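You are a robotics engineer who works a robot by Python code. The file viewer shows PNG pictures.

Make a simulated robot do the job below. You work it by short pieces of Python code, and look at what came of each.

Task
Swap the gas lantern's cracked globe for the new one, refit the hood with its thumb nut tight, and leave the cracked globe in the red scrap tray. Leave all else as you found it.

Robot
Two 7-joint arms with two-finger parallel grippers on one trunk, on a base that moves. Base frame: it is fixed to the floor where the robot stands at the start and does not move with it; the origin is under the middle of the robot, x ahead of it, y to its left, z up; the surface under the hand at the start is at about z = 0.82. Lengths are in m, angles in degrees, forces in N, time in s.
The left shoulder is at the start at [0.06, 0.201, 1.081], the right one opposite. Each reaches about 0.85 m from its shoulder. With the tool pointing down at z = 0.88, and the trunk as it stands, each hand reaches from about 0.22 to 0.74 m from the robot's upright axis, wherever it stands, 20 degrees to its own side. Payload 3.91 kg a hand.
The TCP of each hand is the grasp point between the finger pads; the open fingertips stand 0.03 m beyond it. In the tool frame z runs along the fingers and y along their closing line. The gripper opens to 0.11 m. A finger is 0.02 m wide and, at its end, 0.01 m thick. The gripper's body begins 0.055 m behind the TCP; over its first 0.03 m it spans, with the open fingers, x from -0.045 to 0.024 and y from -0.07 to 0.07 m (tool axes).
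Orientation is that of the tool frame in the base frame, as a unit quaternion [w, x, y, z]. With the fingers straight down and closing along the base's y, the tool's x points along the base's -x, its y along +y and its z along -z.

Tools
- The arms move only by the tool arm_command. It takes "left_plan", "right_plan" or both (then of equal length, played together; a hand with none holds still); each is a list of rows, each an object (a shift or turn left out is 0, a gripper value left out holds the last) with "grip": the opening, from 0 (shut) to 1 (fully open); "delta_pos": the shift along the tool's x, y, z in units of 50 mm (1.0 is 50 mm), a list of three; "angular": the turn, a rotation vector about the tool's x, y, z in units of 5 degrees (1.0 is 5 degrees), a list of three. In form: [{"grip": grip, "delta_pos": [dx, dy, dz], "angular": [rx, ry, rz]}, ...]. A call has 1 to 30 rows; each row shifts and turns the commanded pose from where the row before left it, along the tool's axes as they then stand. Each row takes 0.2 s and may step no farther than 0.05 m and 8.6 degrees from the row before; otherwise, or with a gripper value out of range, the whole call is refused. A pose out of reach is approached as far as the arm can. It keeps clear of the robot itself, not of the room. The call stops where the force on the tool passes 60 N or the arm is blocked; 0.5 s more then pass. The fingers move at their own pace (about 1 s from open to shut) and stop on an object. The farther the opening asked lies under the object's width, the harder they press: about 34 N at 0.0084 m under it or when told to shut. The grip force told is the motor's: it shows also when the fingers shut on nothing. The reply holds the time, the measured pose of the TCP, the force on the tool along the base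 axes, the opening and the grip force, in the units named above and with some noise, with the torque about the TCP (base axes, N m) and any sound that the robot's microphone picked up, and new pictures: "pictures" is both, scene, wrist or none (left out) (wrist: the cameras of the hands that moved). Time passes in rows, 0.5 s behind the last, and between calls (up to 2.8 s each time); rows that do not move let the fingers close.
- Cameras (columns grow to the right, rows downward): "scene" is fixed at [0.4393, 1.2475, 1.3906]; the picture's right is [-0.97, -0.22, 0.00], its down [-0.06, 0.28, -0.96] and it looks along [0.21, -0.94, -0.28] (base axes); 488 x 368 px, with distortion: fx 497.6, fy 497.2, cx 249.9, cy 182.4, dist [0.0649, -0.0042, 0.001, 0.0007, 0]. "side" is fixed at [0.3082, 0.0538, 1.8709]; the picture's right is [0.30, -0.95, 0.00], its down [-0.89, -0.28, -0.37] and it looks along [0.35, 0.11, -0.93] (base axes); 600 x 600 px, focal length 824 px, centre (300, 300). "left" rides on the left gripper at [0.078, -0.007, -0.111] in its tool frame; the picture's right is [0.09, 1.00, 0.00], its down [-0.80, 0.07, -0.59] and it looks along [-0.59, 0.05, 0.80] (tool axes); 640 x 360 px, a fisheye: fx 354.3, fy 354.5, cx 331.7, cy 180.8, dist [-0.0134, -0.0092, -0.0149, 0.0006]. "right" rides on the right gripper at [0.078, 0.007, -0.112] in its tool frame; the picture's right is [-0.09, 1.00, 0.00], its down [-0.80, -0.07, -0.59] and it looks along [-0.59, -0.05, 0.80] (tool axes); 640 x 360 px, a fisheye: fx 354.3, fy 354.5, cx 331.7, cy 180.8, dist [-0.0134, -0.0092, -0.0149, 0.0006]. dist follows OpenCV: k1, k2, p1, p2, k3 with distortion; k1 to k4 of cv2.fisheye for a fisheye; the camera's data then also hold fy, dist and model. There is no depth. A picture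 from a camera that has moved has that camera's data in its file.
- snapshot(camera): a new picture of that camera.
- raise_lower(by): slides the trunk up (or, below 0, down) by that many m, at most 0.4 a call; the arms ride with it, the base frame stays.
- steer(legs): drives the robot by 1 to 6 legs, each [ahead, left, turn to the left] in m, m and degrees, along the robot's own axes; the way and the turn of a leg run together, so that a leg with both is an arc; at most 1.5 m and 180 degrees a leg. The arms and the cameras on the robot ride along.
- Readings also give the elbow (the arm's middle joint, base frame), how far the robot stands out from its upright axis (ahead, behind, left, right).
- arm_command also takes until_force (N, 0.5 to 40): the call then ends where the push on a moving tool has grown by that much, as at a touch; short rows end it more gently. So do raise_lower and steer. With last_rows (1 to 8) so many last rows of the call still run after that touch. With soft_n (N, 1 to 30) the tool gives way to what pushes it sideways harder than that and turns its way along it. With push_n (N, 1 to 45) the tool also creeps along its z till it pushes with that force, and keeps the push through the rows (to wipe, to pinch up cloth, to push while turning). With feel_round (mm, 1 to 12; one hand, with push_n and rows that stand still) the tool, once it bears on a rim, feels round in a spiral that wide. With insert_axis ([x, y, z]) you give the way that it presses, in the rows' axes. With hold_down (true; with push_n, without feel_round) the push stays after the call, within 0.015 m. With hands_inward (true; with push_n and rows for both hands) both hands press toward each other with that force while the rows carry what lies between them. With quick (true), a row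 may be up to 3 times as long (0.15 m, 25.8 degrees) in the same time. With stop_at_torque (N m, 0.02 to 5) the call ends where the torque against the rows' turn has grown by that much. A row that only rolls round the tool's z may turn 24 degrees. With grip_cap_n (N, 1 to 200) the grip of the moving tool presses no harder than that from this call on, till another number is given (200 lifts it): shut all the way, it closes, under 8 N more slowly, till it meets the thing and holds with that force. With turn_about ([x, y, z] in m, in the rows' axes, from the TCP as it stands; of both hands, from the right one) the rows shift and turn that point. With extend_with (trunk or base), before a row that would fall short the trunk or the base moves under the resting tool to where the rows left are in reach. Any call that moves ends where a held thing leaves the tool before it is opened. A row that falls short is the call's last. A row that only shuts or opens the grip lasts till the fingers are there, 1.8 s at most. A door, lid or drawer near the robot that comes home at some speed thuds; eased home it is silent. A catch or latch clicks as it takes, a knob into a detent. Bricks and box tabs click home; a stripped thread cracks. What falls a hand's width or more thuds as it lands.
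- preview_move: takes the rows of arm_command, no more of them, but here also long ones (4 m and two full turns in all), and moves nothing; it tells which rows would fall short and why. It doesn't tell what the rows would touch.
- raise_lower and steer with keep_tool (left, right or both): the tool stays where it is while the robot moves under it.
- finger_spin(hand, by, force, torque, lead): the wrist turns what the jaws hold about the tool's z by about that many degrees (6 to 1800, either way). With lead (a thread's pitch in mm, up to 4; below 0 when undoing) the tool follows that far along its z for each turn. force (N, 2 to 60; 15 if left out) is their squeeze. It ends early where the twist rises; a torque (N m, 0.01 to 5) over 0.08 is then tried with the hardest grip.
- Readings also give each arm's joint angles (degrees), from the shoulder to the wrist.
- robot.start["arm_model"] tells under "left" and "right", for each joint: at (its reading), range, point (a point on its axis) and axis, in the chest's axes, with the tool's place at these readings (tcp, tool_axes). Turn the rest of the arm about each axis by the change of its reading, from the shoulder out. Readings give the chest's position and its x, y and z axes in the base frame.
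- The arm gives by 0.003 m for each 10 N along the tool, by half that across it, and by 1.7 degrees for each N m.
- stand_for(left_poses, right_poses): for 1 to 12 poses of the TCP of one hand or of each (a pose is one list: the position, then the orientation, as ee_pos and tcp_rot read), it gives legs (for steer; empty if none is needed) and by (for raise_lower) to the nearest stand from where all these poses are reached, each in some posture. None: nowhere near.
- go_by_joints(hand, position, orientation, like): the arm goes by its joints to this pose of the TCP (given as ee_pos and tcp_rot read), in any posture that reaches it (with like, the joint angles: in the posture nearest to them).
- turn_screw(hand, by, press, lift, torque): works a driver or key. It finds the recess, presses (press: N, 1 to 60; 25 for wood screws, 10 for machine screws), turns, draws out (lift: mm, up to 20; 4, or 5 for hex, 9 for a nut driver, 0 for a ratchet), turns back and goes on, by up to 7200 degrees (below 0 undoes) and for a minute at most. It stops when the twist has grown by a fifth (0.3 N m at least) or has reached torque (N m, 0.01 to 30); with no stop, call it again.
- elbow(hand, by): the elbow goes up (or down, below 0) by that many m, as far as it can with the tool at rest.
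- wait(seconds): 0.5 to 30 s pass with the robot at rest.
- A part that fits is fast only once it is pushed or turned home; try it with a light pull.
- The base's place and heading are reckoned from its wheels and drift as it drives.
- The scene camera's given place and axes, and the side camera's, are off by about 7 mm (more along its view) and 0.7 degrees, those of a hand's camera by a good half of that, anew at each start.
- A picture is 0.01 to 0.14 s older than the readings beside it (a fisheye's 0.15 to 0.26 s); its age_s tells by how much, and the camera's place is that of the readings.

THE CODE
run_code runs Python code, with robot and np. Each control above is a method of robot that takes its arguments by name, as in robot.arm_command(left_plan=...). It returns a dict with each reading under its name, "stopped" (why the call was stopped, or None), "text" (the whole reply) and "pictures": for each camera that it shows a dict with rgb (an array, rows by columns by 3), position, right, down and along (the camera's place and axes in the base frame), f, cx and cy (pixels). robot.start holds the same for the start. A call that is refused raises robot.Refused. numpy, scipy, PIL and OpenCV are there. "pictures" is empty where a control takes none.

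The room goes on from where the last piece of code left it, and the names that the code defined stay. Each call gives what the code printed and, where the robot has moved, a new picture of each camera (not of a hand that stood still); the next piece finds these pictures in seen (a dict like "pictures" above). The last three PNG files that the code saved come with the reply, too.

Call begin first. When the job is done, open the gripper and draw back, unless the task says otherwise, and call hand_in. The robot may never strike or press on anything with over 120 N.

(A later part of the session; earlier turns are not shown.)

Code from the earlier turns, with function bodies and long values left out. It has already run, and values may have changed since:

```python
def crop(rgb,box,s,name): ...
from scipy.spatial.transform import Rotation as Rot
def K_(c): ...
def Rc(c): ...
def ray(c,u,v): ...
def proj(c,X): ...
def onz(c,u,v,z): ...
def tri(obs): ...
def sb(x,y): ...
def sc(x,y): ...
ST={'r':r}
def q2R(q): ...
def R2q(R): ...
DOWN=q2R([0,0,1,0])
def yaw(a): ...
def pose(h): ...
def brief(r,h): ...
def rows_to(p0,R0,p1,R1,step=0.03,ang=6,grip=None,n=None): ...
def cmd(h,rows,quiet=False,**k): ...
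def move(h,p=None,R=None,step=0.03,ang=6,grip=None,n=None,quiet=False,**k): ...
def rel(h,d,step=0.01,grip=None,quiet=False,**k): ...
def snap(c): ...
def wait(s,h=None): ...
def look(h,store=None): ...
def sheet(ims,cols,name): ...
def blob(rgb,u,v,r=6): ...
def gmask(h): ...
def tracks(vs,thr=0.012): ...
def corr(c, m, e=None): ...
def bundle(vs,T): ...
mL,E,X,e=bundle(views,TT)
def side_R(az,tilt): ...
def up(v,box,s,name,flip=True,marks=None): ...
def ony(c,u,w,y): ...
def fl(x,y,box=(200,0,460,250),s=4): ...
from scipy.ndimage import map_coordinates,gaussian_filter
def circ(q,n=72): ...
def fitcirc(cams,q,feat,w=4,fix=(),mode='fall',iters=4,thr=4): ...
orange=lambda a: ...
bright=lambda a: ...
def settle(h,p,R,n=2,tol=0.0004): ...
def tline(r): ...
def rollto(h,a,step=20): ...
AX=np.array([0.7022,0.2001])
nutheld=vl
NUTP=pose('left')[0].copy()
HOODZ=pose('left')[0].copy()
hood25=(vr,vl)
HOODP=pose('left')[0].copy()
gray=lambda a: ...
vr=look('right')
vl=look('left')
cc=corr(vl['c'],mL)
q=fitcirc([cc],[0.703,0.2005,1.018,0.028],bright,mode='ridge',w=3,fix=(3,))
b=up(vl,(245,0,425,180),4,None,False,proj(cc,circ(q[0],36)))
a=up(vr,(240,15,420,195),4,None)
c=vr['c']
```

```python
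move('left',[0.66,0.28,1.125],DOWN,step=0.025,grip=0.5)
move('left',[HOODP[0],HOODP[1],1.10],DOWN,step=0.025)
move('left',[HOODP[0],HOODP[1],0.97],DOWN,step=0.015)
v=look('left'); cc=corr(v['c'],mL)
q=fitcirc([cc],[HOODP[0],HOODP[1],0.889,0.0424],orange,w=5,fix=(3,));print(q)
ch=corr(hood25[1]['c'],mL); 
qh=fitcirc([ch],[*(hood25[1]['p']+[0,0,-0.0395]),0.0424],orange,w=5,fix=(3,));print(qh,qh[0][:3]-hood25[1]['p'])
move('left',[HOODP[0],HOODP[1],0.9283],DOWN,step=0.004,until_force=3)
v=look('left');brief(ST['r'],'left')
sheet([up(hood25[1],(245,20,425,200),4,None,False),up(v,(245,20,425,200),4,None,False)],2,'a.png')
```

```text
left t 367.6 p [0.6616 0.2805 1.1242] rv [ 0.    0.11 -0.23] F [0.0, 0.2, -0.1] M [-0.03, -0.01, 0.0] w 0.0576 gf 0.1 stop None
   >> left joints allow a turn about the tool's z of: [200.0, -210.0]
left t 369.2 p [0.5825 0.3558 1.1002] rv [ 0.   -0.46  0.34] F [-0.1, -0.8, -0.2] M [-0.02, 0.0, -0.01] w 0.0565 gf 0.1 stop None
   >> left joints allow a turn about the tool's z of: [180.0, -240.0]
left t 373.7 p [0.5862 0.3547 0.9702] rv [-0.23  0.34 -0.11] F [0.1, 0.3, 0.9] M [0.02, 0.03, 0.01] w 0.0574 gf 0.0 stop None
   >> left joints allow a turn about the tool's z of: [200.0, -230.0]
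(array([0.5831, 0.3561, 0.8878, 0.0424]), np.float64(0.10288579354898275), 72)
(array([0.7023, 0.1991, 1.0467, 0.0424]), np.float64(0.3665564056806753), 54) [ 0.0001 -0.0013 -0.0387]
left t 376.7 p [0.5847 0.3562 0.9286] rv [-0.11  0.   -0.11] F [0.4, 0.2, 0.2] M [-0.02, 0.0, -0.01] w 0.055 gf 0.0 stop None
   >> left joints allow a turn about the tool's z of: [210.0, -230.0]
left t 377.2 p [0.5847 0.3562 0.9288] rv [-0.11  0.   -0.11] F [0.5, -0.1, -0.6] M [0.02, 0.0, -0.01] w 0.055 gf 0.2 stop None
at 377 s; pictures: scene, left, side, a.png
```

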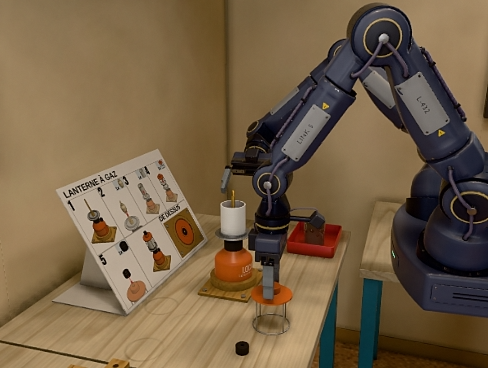

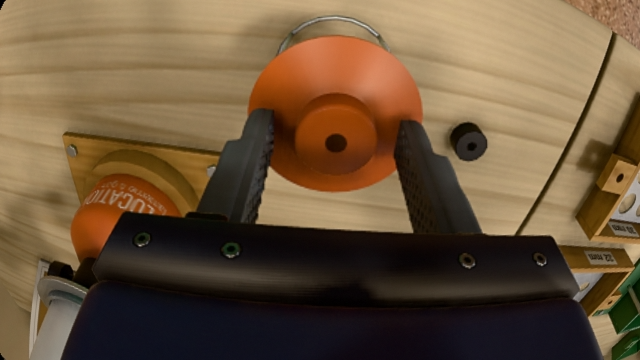

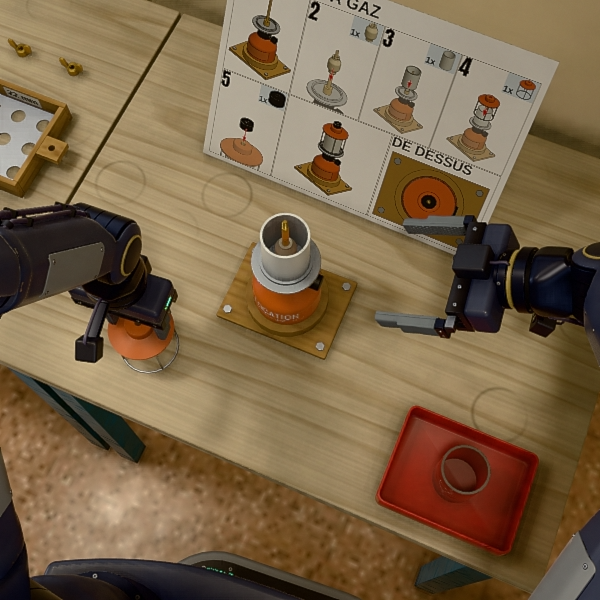

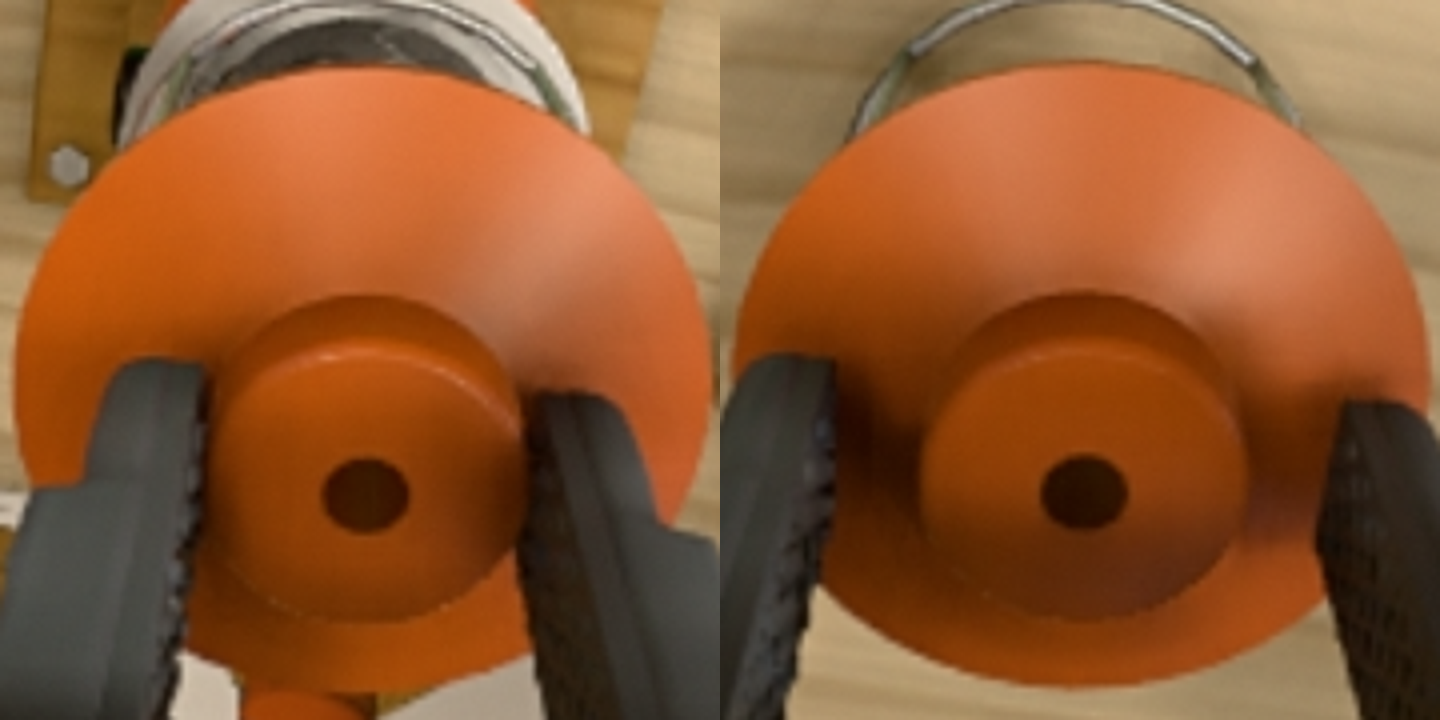

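```python
cmd('left',[{'grip':0.0}],grip_cap_n=25)
wait(0.5,'left')
rel('left',[0,0,0.03],step=0.005)
assert ST['r']['left_grip_width']>0.033
move('left',[HOODP[0]+0.01,HOODP[1],1.19],DOWN,step=0.015)
move('left',[0.7023,0.2002,1.19],DOWN,step=0.012)
wait(0.5,'left')
move('left',[0.7023,0.2002,1.145],DOWN,step=0.004,until_force=3)
vr=look('right');a=up(vr,(220,0,440,240),3,None);vl=look('left');b=up(vl,(220,0,440,240),3,None,False);brief(ST['r'],'left')
sheet([a,b],2,'a.png')
```

```text
left t 379.1 p [0.5845 0.356  0.9286] rv [ 0.   -0.34 -0.11] F [0.5, -0.1, -0.5] M [0.02, -0.02, -0.01] w 0.0353 gf 20.0 stop None
   >> left joints allow a turn about the tool's z of: [210.0, -230.0]
left t 379.6 p [0.5845 0.356  0.9286] rv [ 0.   -0.34 -0.11] F [-0.3, -0.5, -0.2] M [-0.01, 0.02, -0.02] w 0.0353 gf 20.7 stop None
left t 381.3 p [0.5855 0.3557 0.9575] rv [ 0.   -0.34 -0.11] F [0.6, -0.1, -1.0] M [0.0, 0.02, 0.03] w 0.0353 gf 19.9 stop None
   >> left joints allow a turn about the tool's z of: [210.0, -230.0]
left t 385.0 p [0.5934 0.3551 1.1908] rv [ 0.23  0.11 -0.11] F [1.0, 0.2, -0.7] M [-0.01, 0.0, 0.01] w 0.0353 gf 20.3 stop None
   >> left joints allow a turn about the tool's z of: [180.0, -230.0]
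left t 389.3 p [0.7019 0.2005 1.1892] rv [0.23 0.   0.  ] F [0.3, -0.3, -0.2] M [0.05, 0.0, 0.01] w 0.0353 gf 20.1 stop None
   >> left joints allow a turn about the tool's z of: [200.0, -180.0]
left t 389.8 p [0.7022 0.2003 1.189 ] rv [0.23 0.   0.  ] F [-0.6, 1.3, -2.0] M [0.01, 0.02, 0.01] w 0.0353 gf 20.0 stop None
left t 392.6 p [0.7023 0.2023 1.1461] rv [-0.23  0.    0.57] F [0.4, 0.8, 0.0] M [0.05, 0.02, -0.03] w 0.0353 gf 20.8 stop None
   >> left joints allow a turn about the tool's z of: [210.0, -190.0]
left t 393.6 p [0.7023 0.2023 1.1463] rv [-0.23  0.    0.57] F [-0.5, 0.1, -0.7] M [-0.03, -0.01, -0.03] w 0.0353 gf 20.1 stop None
at 394 s; pictures: scene, left, side, a.png
```

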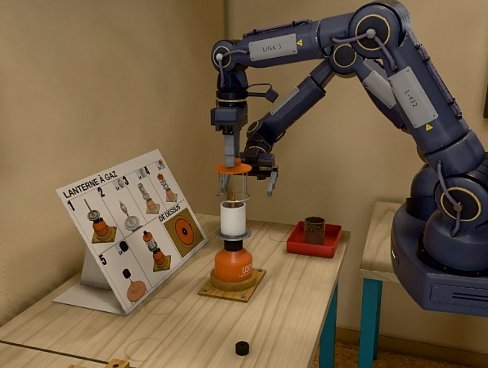

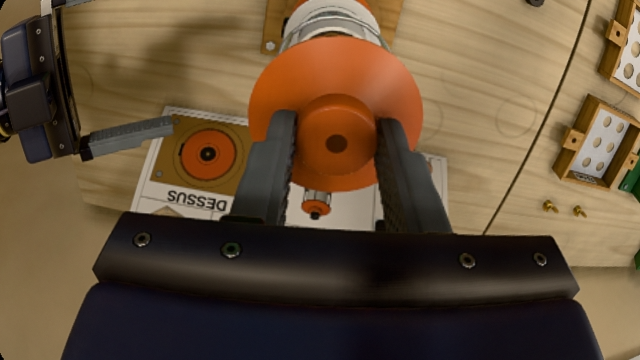

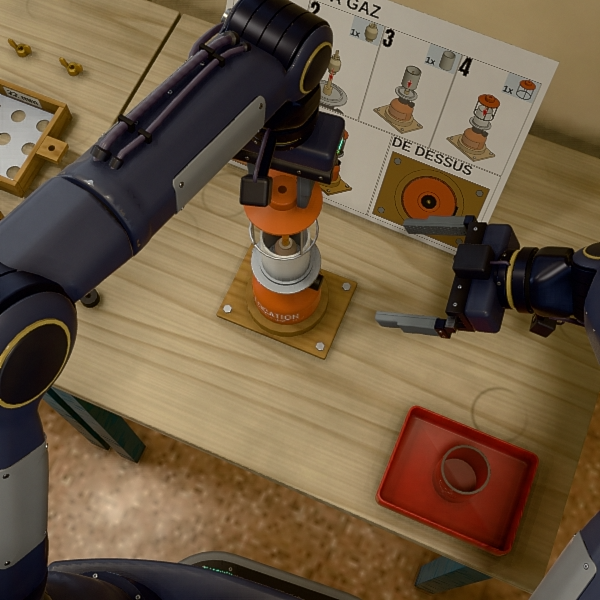

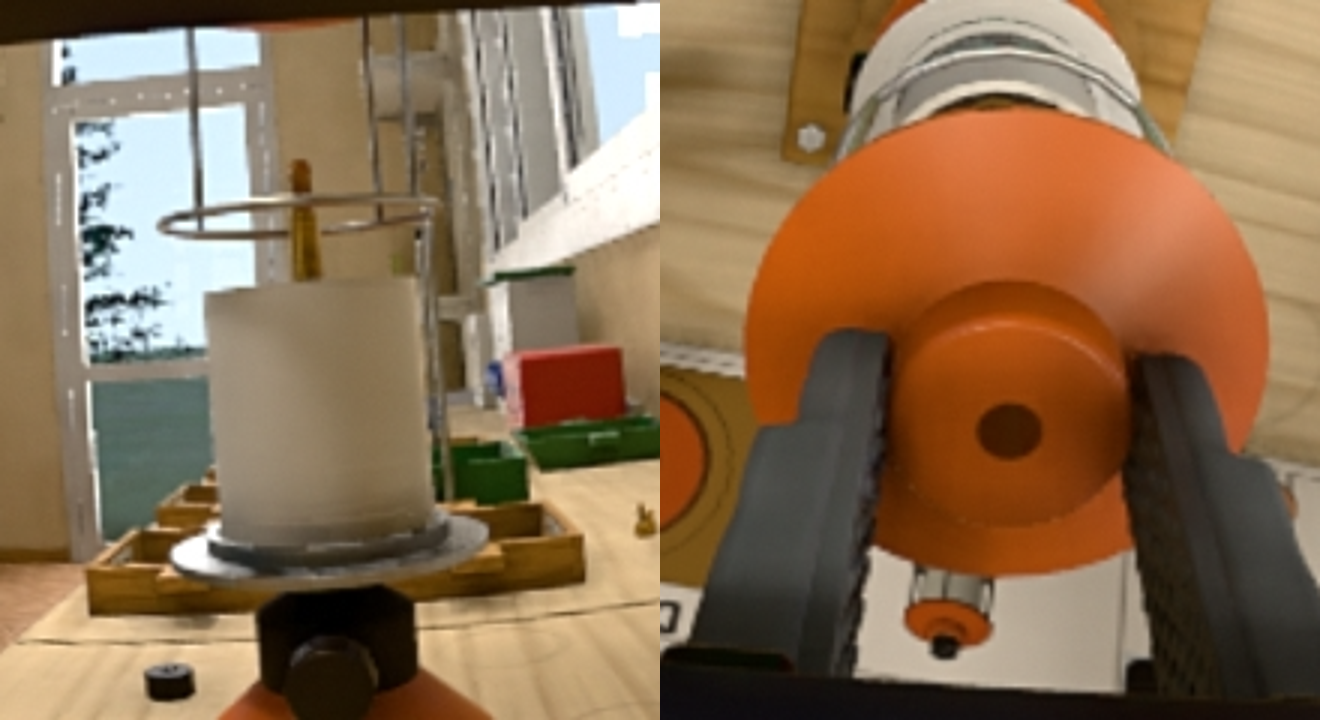

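```python
rel('left',[0.0008,-0.002,-0.045],step=0.003,until_force=3)
vr=look('right');a=up(vr,(250,60,410,220),4.5,None);vl=look('left');b=up(vl,(255,0,415,160),4.5,None,False);brief(ST['r'],'left')
sheet([a,b],2,'a.png')
sheet([up(hood25[0],(250,60,410,220),4.5,None),up(hood25[1],(255,0,415,160),4.5,None,False)],2,'b.png')
```

```text
left t 397.2 p [0.7028 0.1989 1.1004] rv [-0.11  0.    0.46] F [0.3, 0.2, -0.9] M [0.01, -0.02, -0.02] w 0.0353 gf 20.6 stop None
   >> left joints allow a turn about the tool's z of: [210.0, -190.0]
left t 398.2 p [0.7028 0.199  1.1007] rv [-0.23  0.    0.57] F [0.8, 0.7, 0.0] M [0.02, 0.02, 0.02] w 0.0353 gf 20.1 stop None
at 398 s; pictures: scene, left, side, a.png, b.png
```

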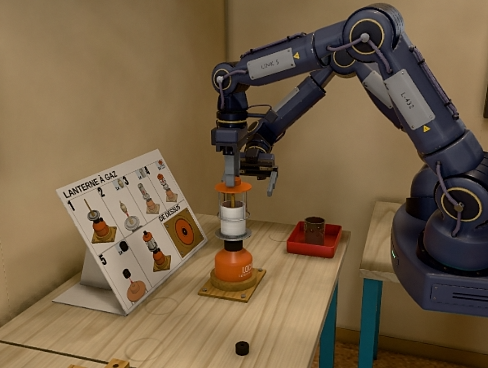

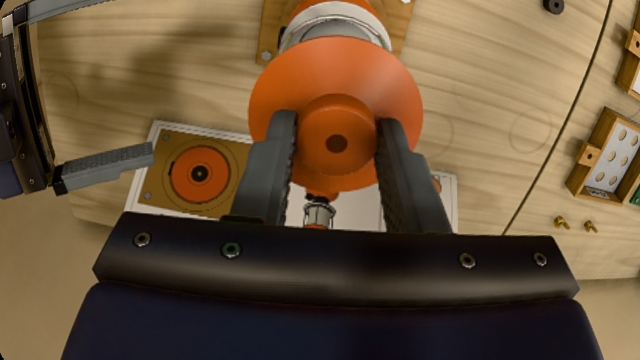

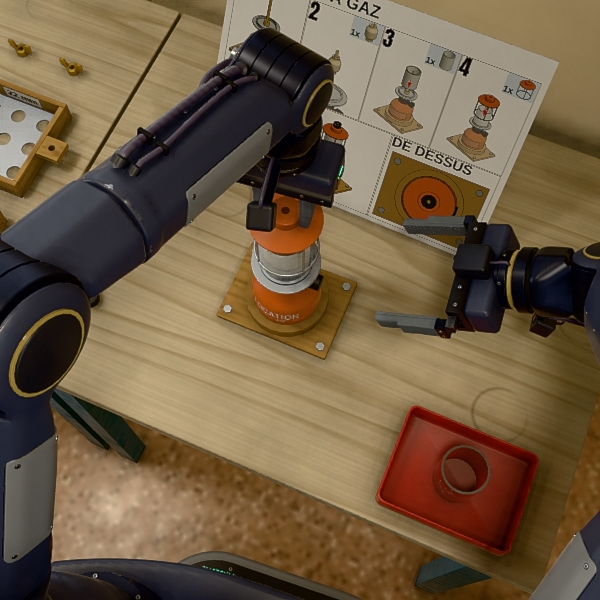

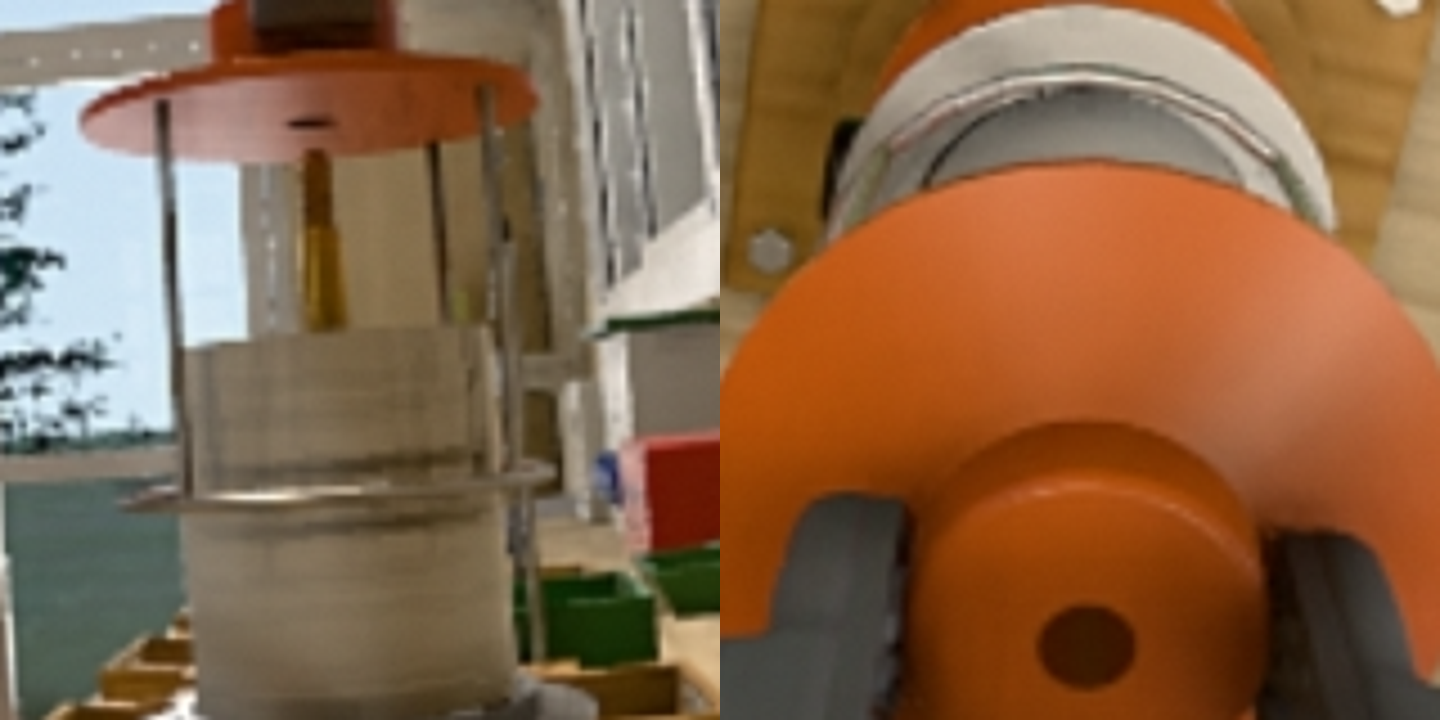

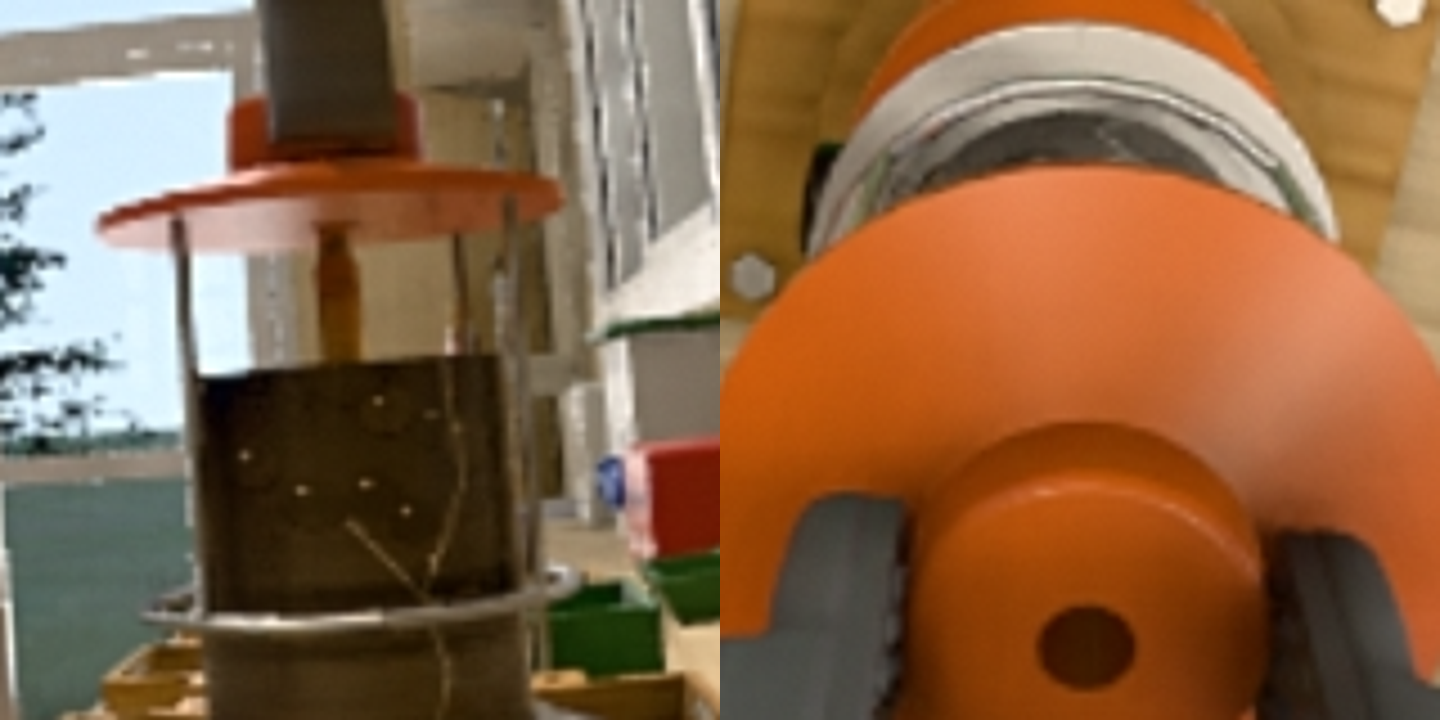

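```python
p0,R0=pose('left')
move('left',p0+[0,0.0004,0],Rot.from_euler('y',-0.7,degrees=True)*R0)
p0,R0=pose('left')
rel('left',[0,0,-0.03],step=0.0012,until_force=3)
vr=look('right');a=up(vr,(240,15,420,195),4,None);vl=look('left');b=up(vl,(245,0,425,180),4,None,False);brief(ST['r'],'left')
sheet([a,b],2,'a.png')
```

```text
left t 398.8 p [0.7028 0.1992 1.1006] rv [-0.23 -0.69  0.46] F [-0.6, -1.2, -1.0] M [-0.03, -0.01, 0.0] w 0.0353 gf 20.2 stop None
   >> left joints allow a turn about the tool's z of: [210.0, -190.0]
left t 404.3 p [0.7037 0.1996 1.0681] rv [-0.23 -0.57  0.34] F [-0.2, -1.2, -1.0] M [0.0, 0.03, -0.03] w 0.0353 gf 20.2 stop None
   >> left joints allow a turn about the tool's z of: [210.0, -190.0]
left t 405.3 p [0.7036 0.1998 1.0684] rv [-0.23 -0.57  0.46] F [0.6, -0.7, -1.0] M [0.0, 0.01, 0.02] w 0.0353 gf 19.7 stop None
at 405 s; pictures: scene, left, side, a.png
```

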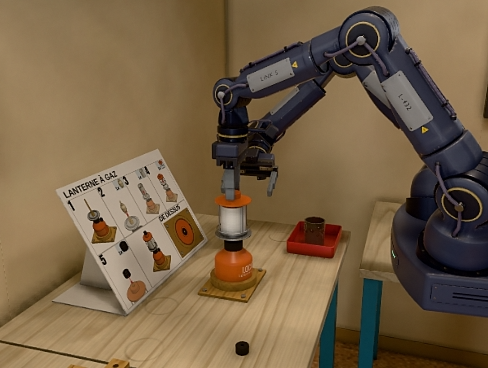

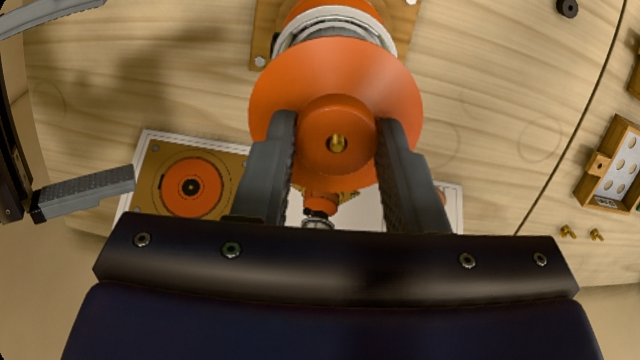

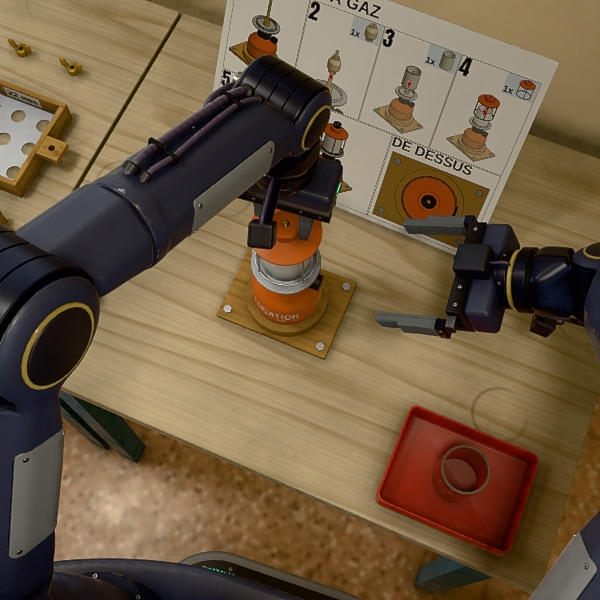

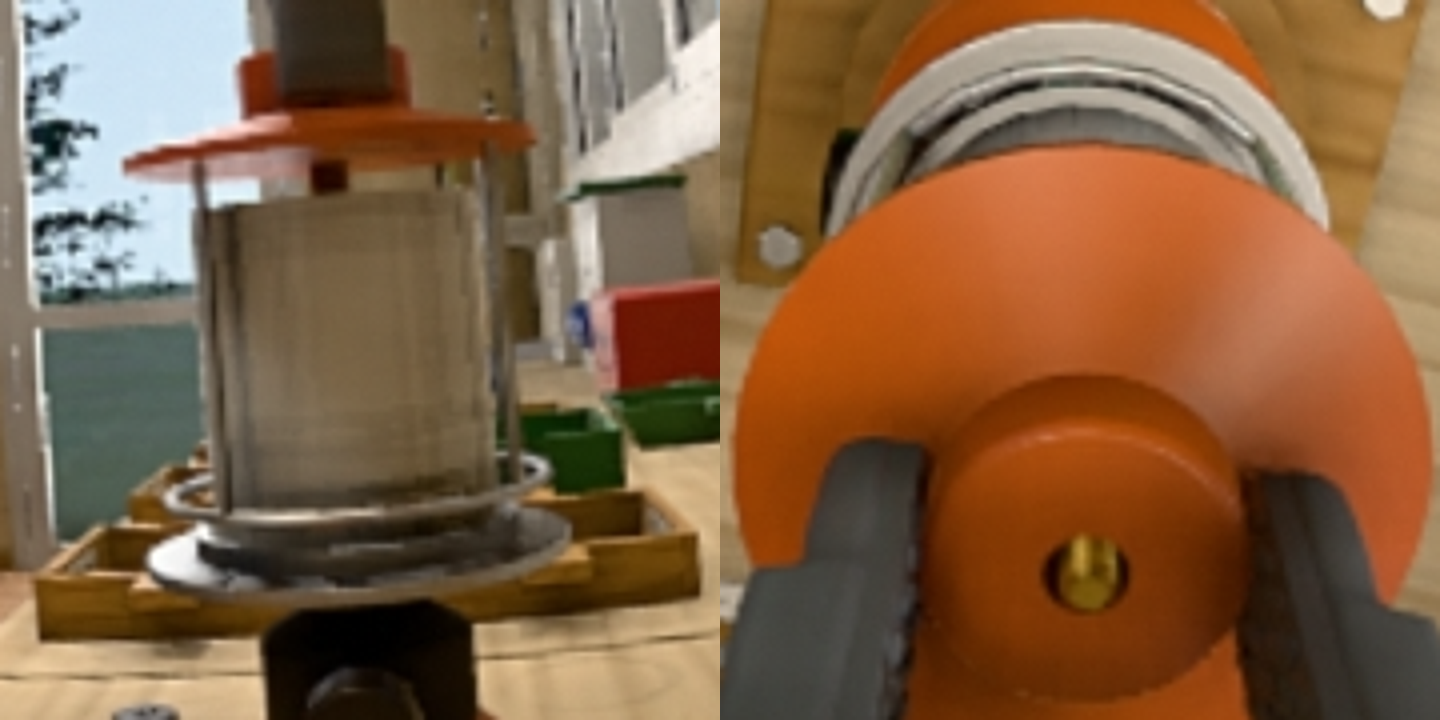

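```python
rel('left',[0,0,-0.011],step=0.0007,until_force=2.5)
wait(0.5,'left'); print(HOODZ)
vr=look('right');a=up(vr,(240,15,420,195),4,None);vl=look('left');b=up(vl,(245,0,425,180),4,None,False)
sheet([a,b],2,'a.png')
```

```text
left t 408.8 p [0.702  0.2    1.0609] rv [-0.11 -0.57  0.46] F [-0.2, -0.1, -0.3] M [0.02, 0.0, 0.01] w 0.0353 gf 20.4 stop stopped in row 15 (left hand): the force on the tool changed by as much as was asked; the commanded pose now lies on the row's line, as far along as the tool got
   >> left joints allow a turn about the tool's z of: [210.0, -190.0]
   >> stopped in row 15 (left hand): the force on the tool changed by as much as was asked; the commanded pose now lies on the row's line, as far along as the tool got
left t 409.3 p [0.702  0.1998 1.0609] rv [-0.23 -0.57  0.46] F [0.0, 0.1, 0.3] M [0.0, -0.03, 0.02] w 0.0353 gf 19.7 stop None
[0.7027 0.2002 1.0615]
at 410 s; pictures: scene, left, side, a.png
```

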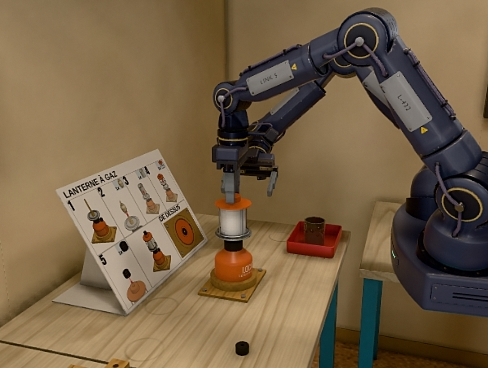

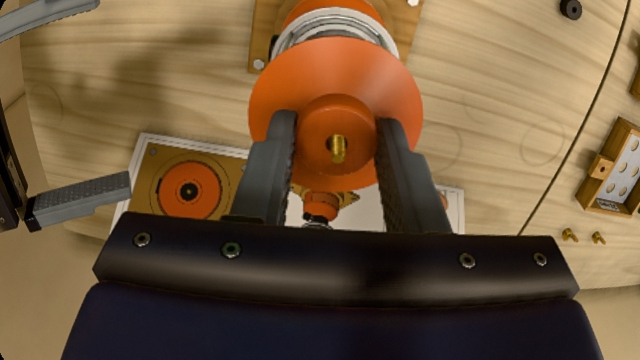

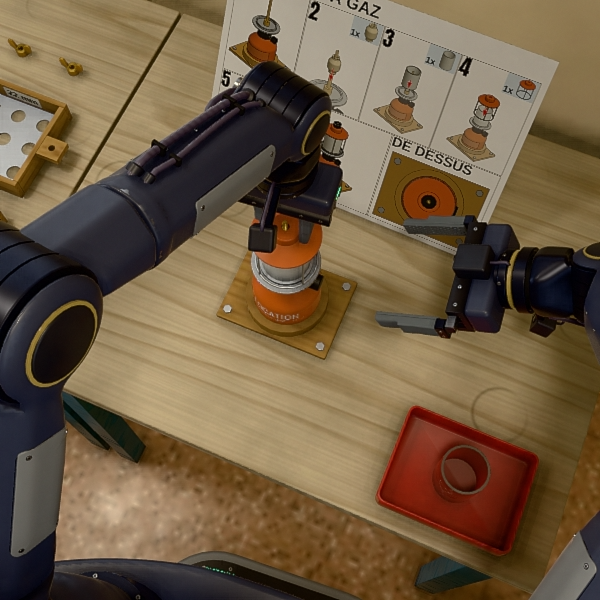

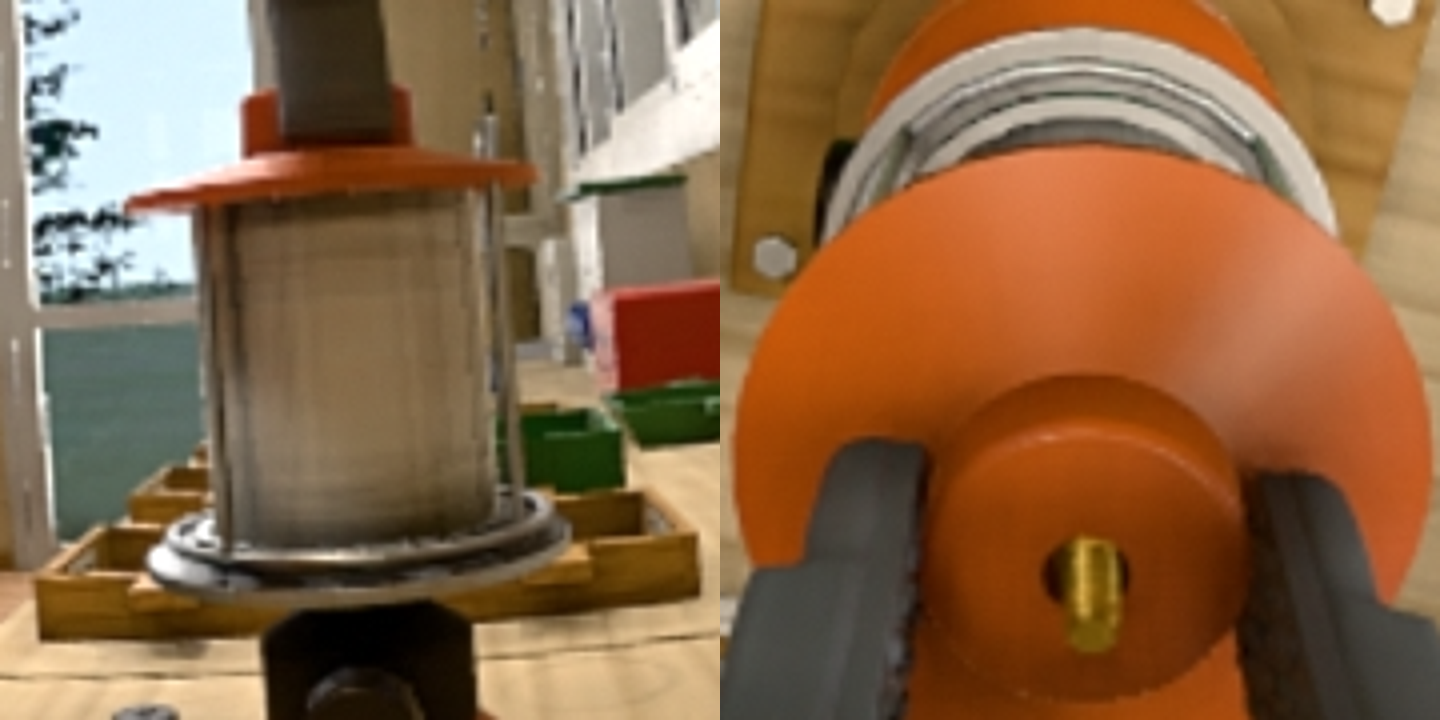

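```python
cmd('left',[{'grip':0.5}])
rel('left',[0,0,0.06],step=0.01)
v=look('left'); cc=corr(v['c'],mL); rodview=v
print(fitcirc([cc],[*AX,1.022,0.0424],orange,w=4,fix=(3,)))
move('left',[NUTP[0],NUTP[1],1.11],DOWN,step=0.03,grip=0.42)
move('left',[NUTP[0],NUTP[1],0.90],DOWN,step=0.02)
wait(0.5)
move('left',[NUTP[0],NUTP[1],0.8545],DOWN,step=0.004,until_force=3)
v=look('left');brief(ST['r'],'left')
gam=lambda m:np.clip((m/255.)**0.6*255,0,255).astype(np.uint8)
sheet([gam(up(nutheld,(275,85,395,205),6,None,False)),gam(up(v,(275,85,395,205),6,None,False))],2,'a.png')
```

```text
left t 411.1 p [0.7021 0.2003 1.0613] rv [-0.23 -0.57  0.46] F [-0.5, -1.7, -0.4] M [-0.01, 0.01, 0.0] w 0.0552 gf 0.2 stop None
   >> left joints allow a turn about the tool's z of: [210.0, -190.0]
left t 412.8 p [0.7029 0.1992 1.1204] rv [-0.23 -0.57  0.34] F [0.1, -0.4, -0.7] M [-0.02, -0.02, 0.02] w 0.0552 gf 0.0 stop None
   >> left joints allow a turn about the tool's z of: [210.0, -190.0]
(array([0.7023, 0.2009, 1.022 , 0.0424]), np.float64(0.20430895278912392), 72)
left t 416.4 p [0.6202 0.4568 1.1108] rv [ 0.   -0.34 -0.23] F [-0.5, -0.9, 0.7] M [0.01, 0.05, 0.01] w 0.0462 gf 0.2 stop None
   >> left joints allow a turn about the tool's z of: [170.0, -240.0]
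left t 419.1 p [0.6217 0.4588 0.8968] rv [-0.11  0.11 -0.11] F [0.6, -0.1, -0.4] M [0.01, -0.02, 0.04] w 0.0462 gf 0.0 stop None
   >> left joints allow a turn about the tool's z of: [190.0, -240.0]
left t 422.2 p [0.6207 0.4583 0.8545] rv [-0.11  0.11 -0.11] F [0.2, -0.3, -0.5] M [0.01, 0.0, -0.03] w 0.0462 gf 0.1 stop None
   >> left joints allow a turn about the tool's z of: [190.0, -240.0]
left t 422.7 p [0.6207 0.4583 0.8546] rv [-0.11  0.11 -0.11] F [-0.2, 1.2, 0.9] M [0.01, 0.04, -0.01] w 0.0462 gf 0.1 stop None
at 423 s; pictures: scene, left, side, a.png
```

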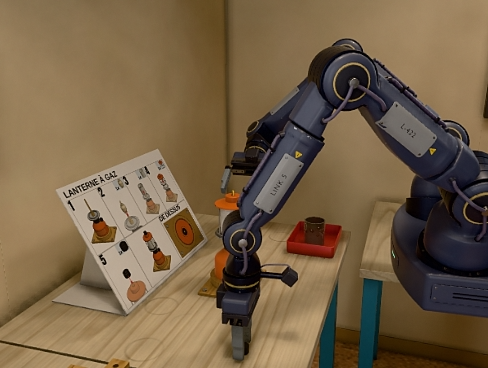

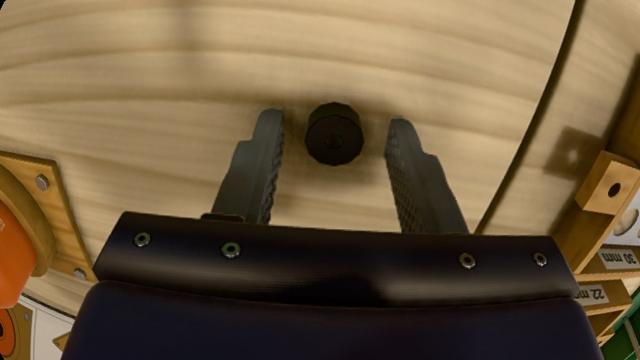

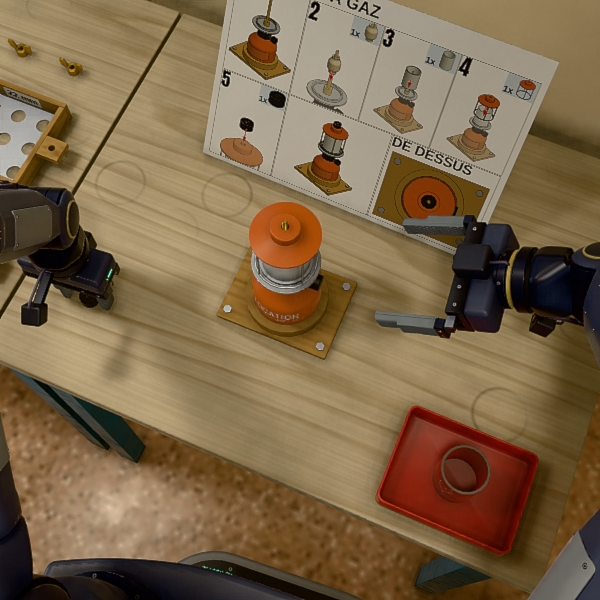

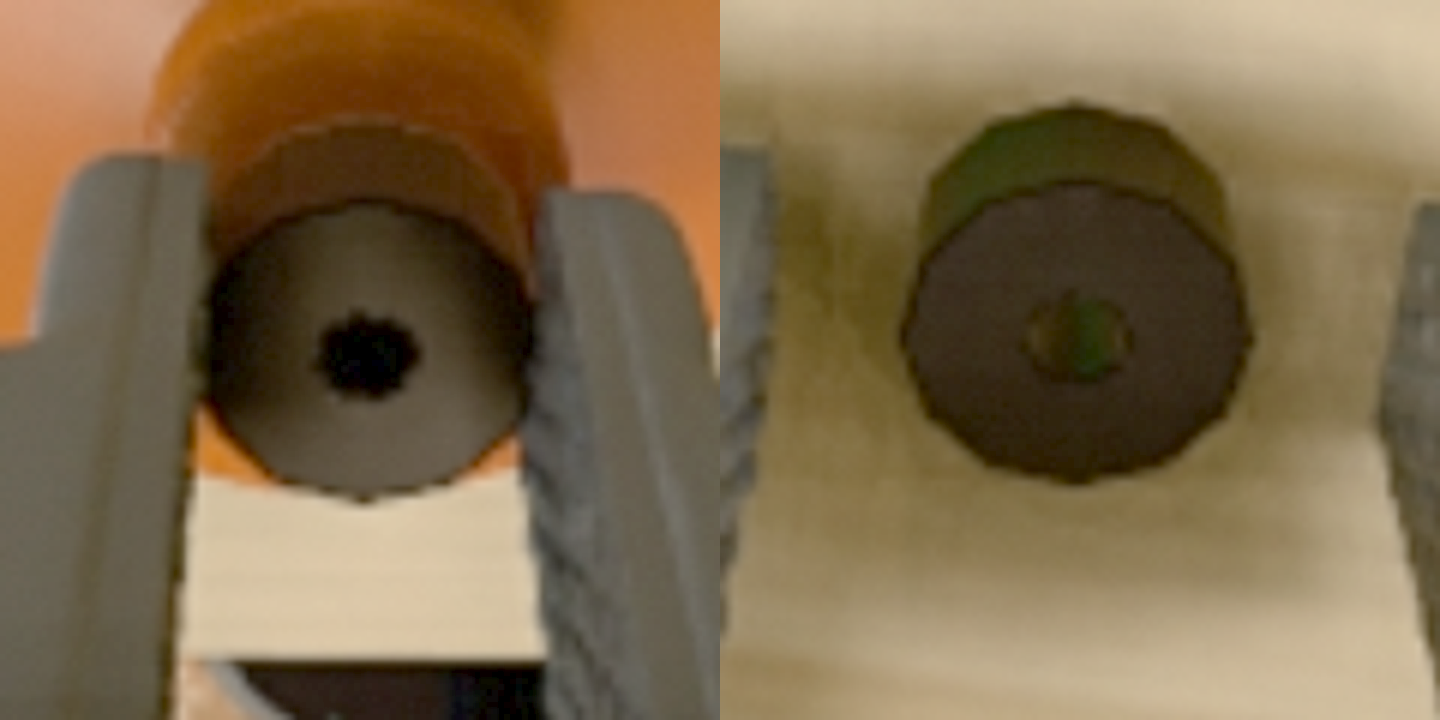

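```python
rel('left',[-0.0007,-0.0002,-0.0006],step=0.001)
cmd('left',[{'grip':0.0}],grip_cap_n=25)
wait(0.5,'left')
rel('left',[0,0,0.03],step=0.006)
v=look('left')
sheet([gam(up(nutheld,(275,85,395,205),6,None,False)),gam(up(v,(275,85,395,205),6,None,False))],2,'b.png')
assert ST['r']['left_grip_width']>0.02
move('left',[NUTP[0],NUTP[1],1.125],DOWN,step=0.025)
move('left',[0.7022,0.2003,1.125],DOWN,step=0.02)
wait(0.5)
move('left',[0.7022,0.2003,1.093],DOWN,step=0.004,until_force=3)
vr=look('right');a=up(vr,(290,140,380,230),8,None);vl=look('left');b=up(vl,(275,60,395,180),6,None,False);brief(ST['r'],'left')
sheet([a,b],2,'a.png')
```

```text
left t 423.3 p [0.6208 0.4571 0.8556] rv [-0.11  0.11 -0.11] F [-0.4, 0.4, 0.6] M [-0.02, 0.01, 0.03] w 0.0462 gf 0.0 stop None
   >> left joints allow a turn about the tool's z of: [190.0, -240.0]
left t 425.0 p [0.6204 0.4571 0.8552] rv [-0.11  0.   -0.11] F [0.7, 0.3, 0.4] M [0.01, -0.02, -0.02] w 0.0236 gf 22.8 stop None
   >> left joints allow a turn about the tool's z of: [190.0, -240.0]
left t 425.5 p [0.6204 0.4571 0.8551] rv [-0.11  0.   -0.11] F [-0.1, 0.2, 0.7] M [-0.03, 0.0, -0.02] w 0.0236 gf 22.8 stop None
left t 427.1 p [0.6198 0.4582 0.8851] rv [-0.11  0.11 -0.23] F [0.2, 0.1, 0.7] M [0.02, -0.01, 0.0] w 0.0236 gf 22.6 stop None
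   >> left joints allow a turn about the tool's z of: [190.0, -240.0]
left t 430.1 p [0.6223 0.457  1.1264] rv [-0.11  0.   -0.11] F [0.1, -0.4, -1.0] M [0.0, 0.02, 0.0] w 0.0236 gf 22.9 stop None
   >> left joints allow a turn about the tool's z of: [170.0, -240.0]
left t 433.8 p [0.7006 0.2029 1.1218] rv [0.   0.11 0.46] F [0.6, -0.4, 0.4] M [0.04, 0.01, 0.0] w 0.0236 gf 22.2 stop None
   >> left joints allow a turn about the tool's z of: [210.0, -190.0]
left t 436.3 p [0.7052 0.2007 1.0945] rv [ 0.11 -0.11 -0.11] F [-0.2, -0.5, -0.7] M [-0.01, -0.01, 0.0] w 0.0236 gf 22.6 stop None
   >> left joints allow a turn about the tool's z of: [210.0, -190.0]
left t 437.3 p [0.7051 0.2008 1.095 ] rv [ 0.11 -0.11 -0.11] F [-0.1, -0.6, -0.7] M [-0.01, -0.03, -0.01] w 0.0236 gf 22.4 stop None
at 437 s; pictures: scene, left, side, b.png, a.png
```

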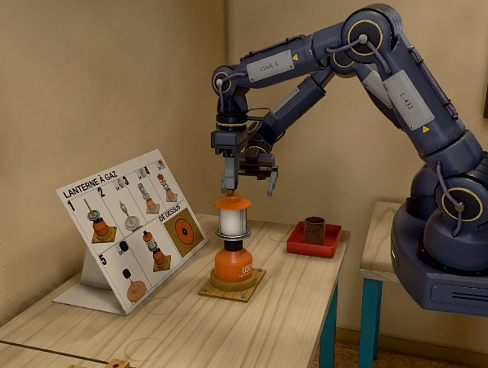

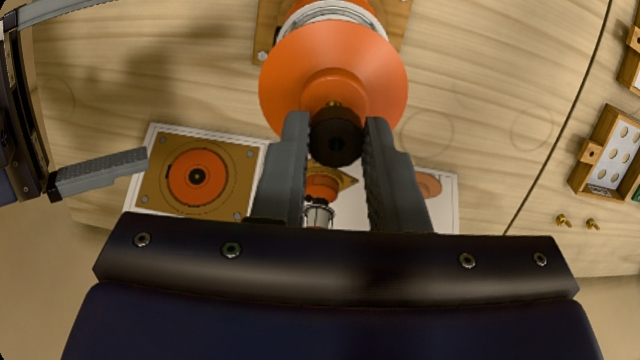

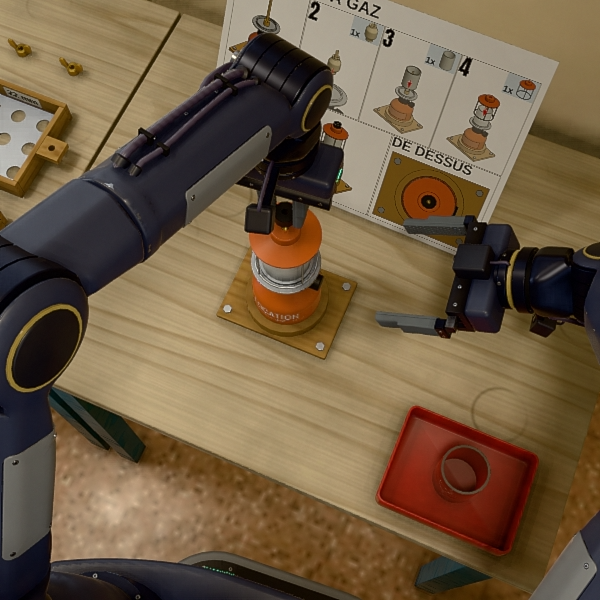

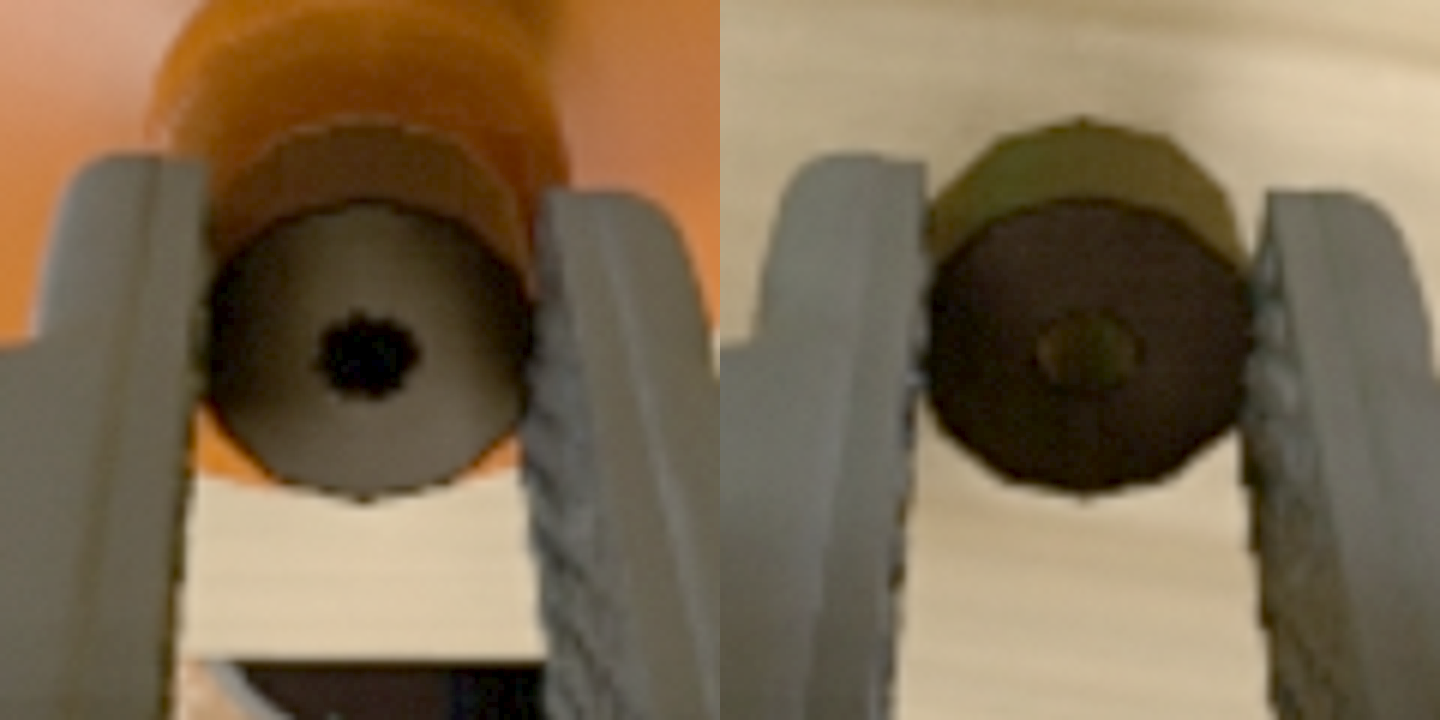

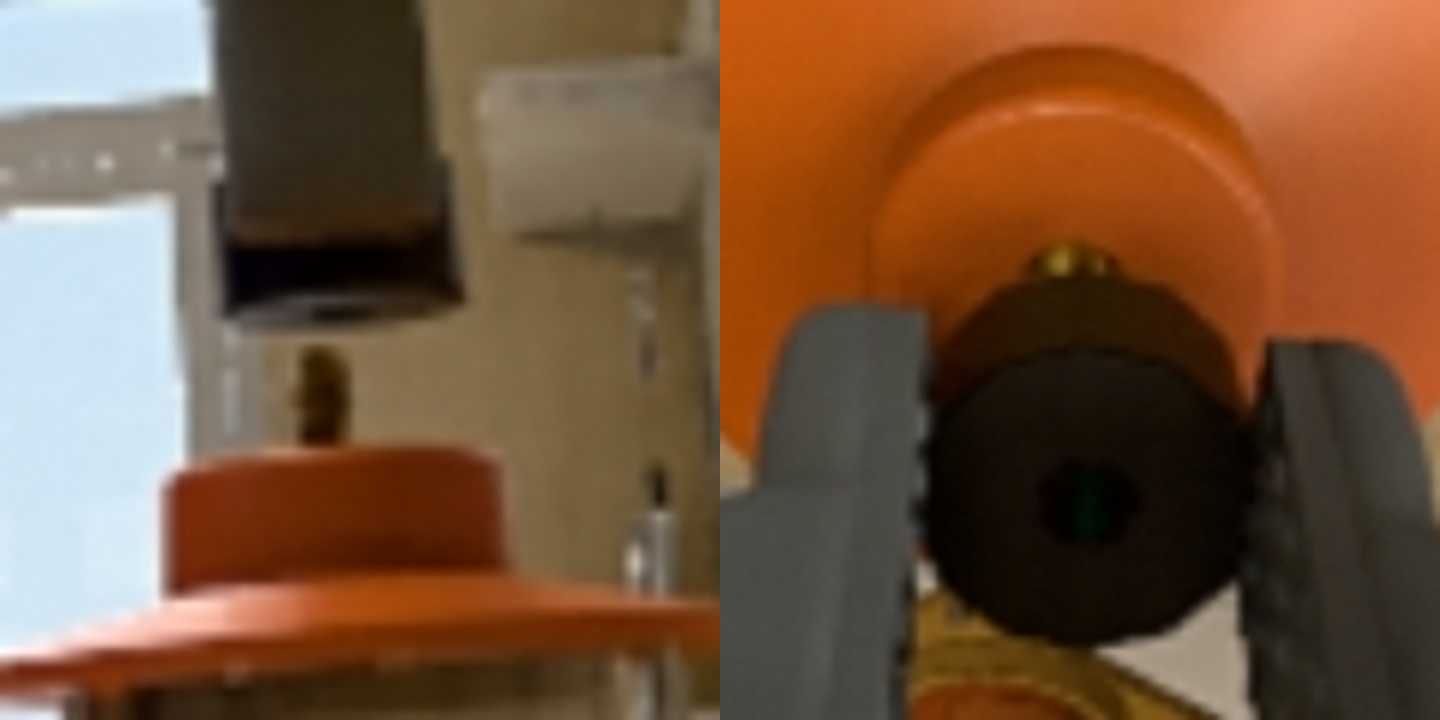

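```python
rel('left',[-0.0018,-0.0005,-0.001],step=0.001)
vr=look('right');a=up(vr,(290,140,380,230),8,None);vl=look('left');b=up(vl,(275,60,395,180),6,None,False);brief(ST['r'],'left')
sheet([a,b],2,'a.png')
```

```text
left t 438.2 p [0.7017 0.1996 1.094 ] rv [ 0.11 -0.11 -0.11] F [0.8, -0.5, -0.7] M [-0.03, -0.02, -0.01] w 0.0236 gf 22.6 stop None
   >> left joints allow a turn about the tool's z of: [210.0, -190.0]
left t 439.2 p [0.7018 0.2001 1.0943] rv [ 0.11 -0.11 -0.11] F [-0.5, 0.4, 0.1] M [0.02, 0.01, 0.0] w 0.0236 gf 22.5 stop None
at 439 s; pictures: scene, side, a.png
```

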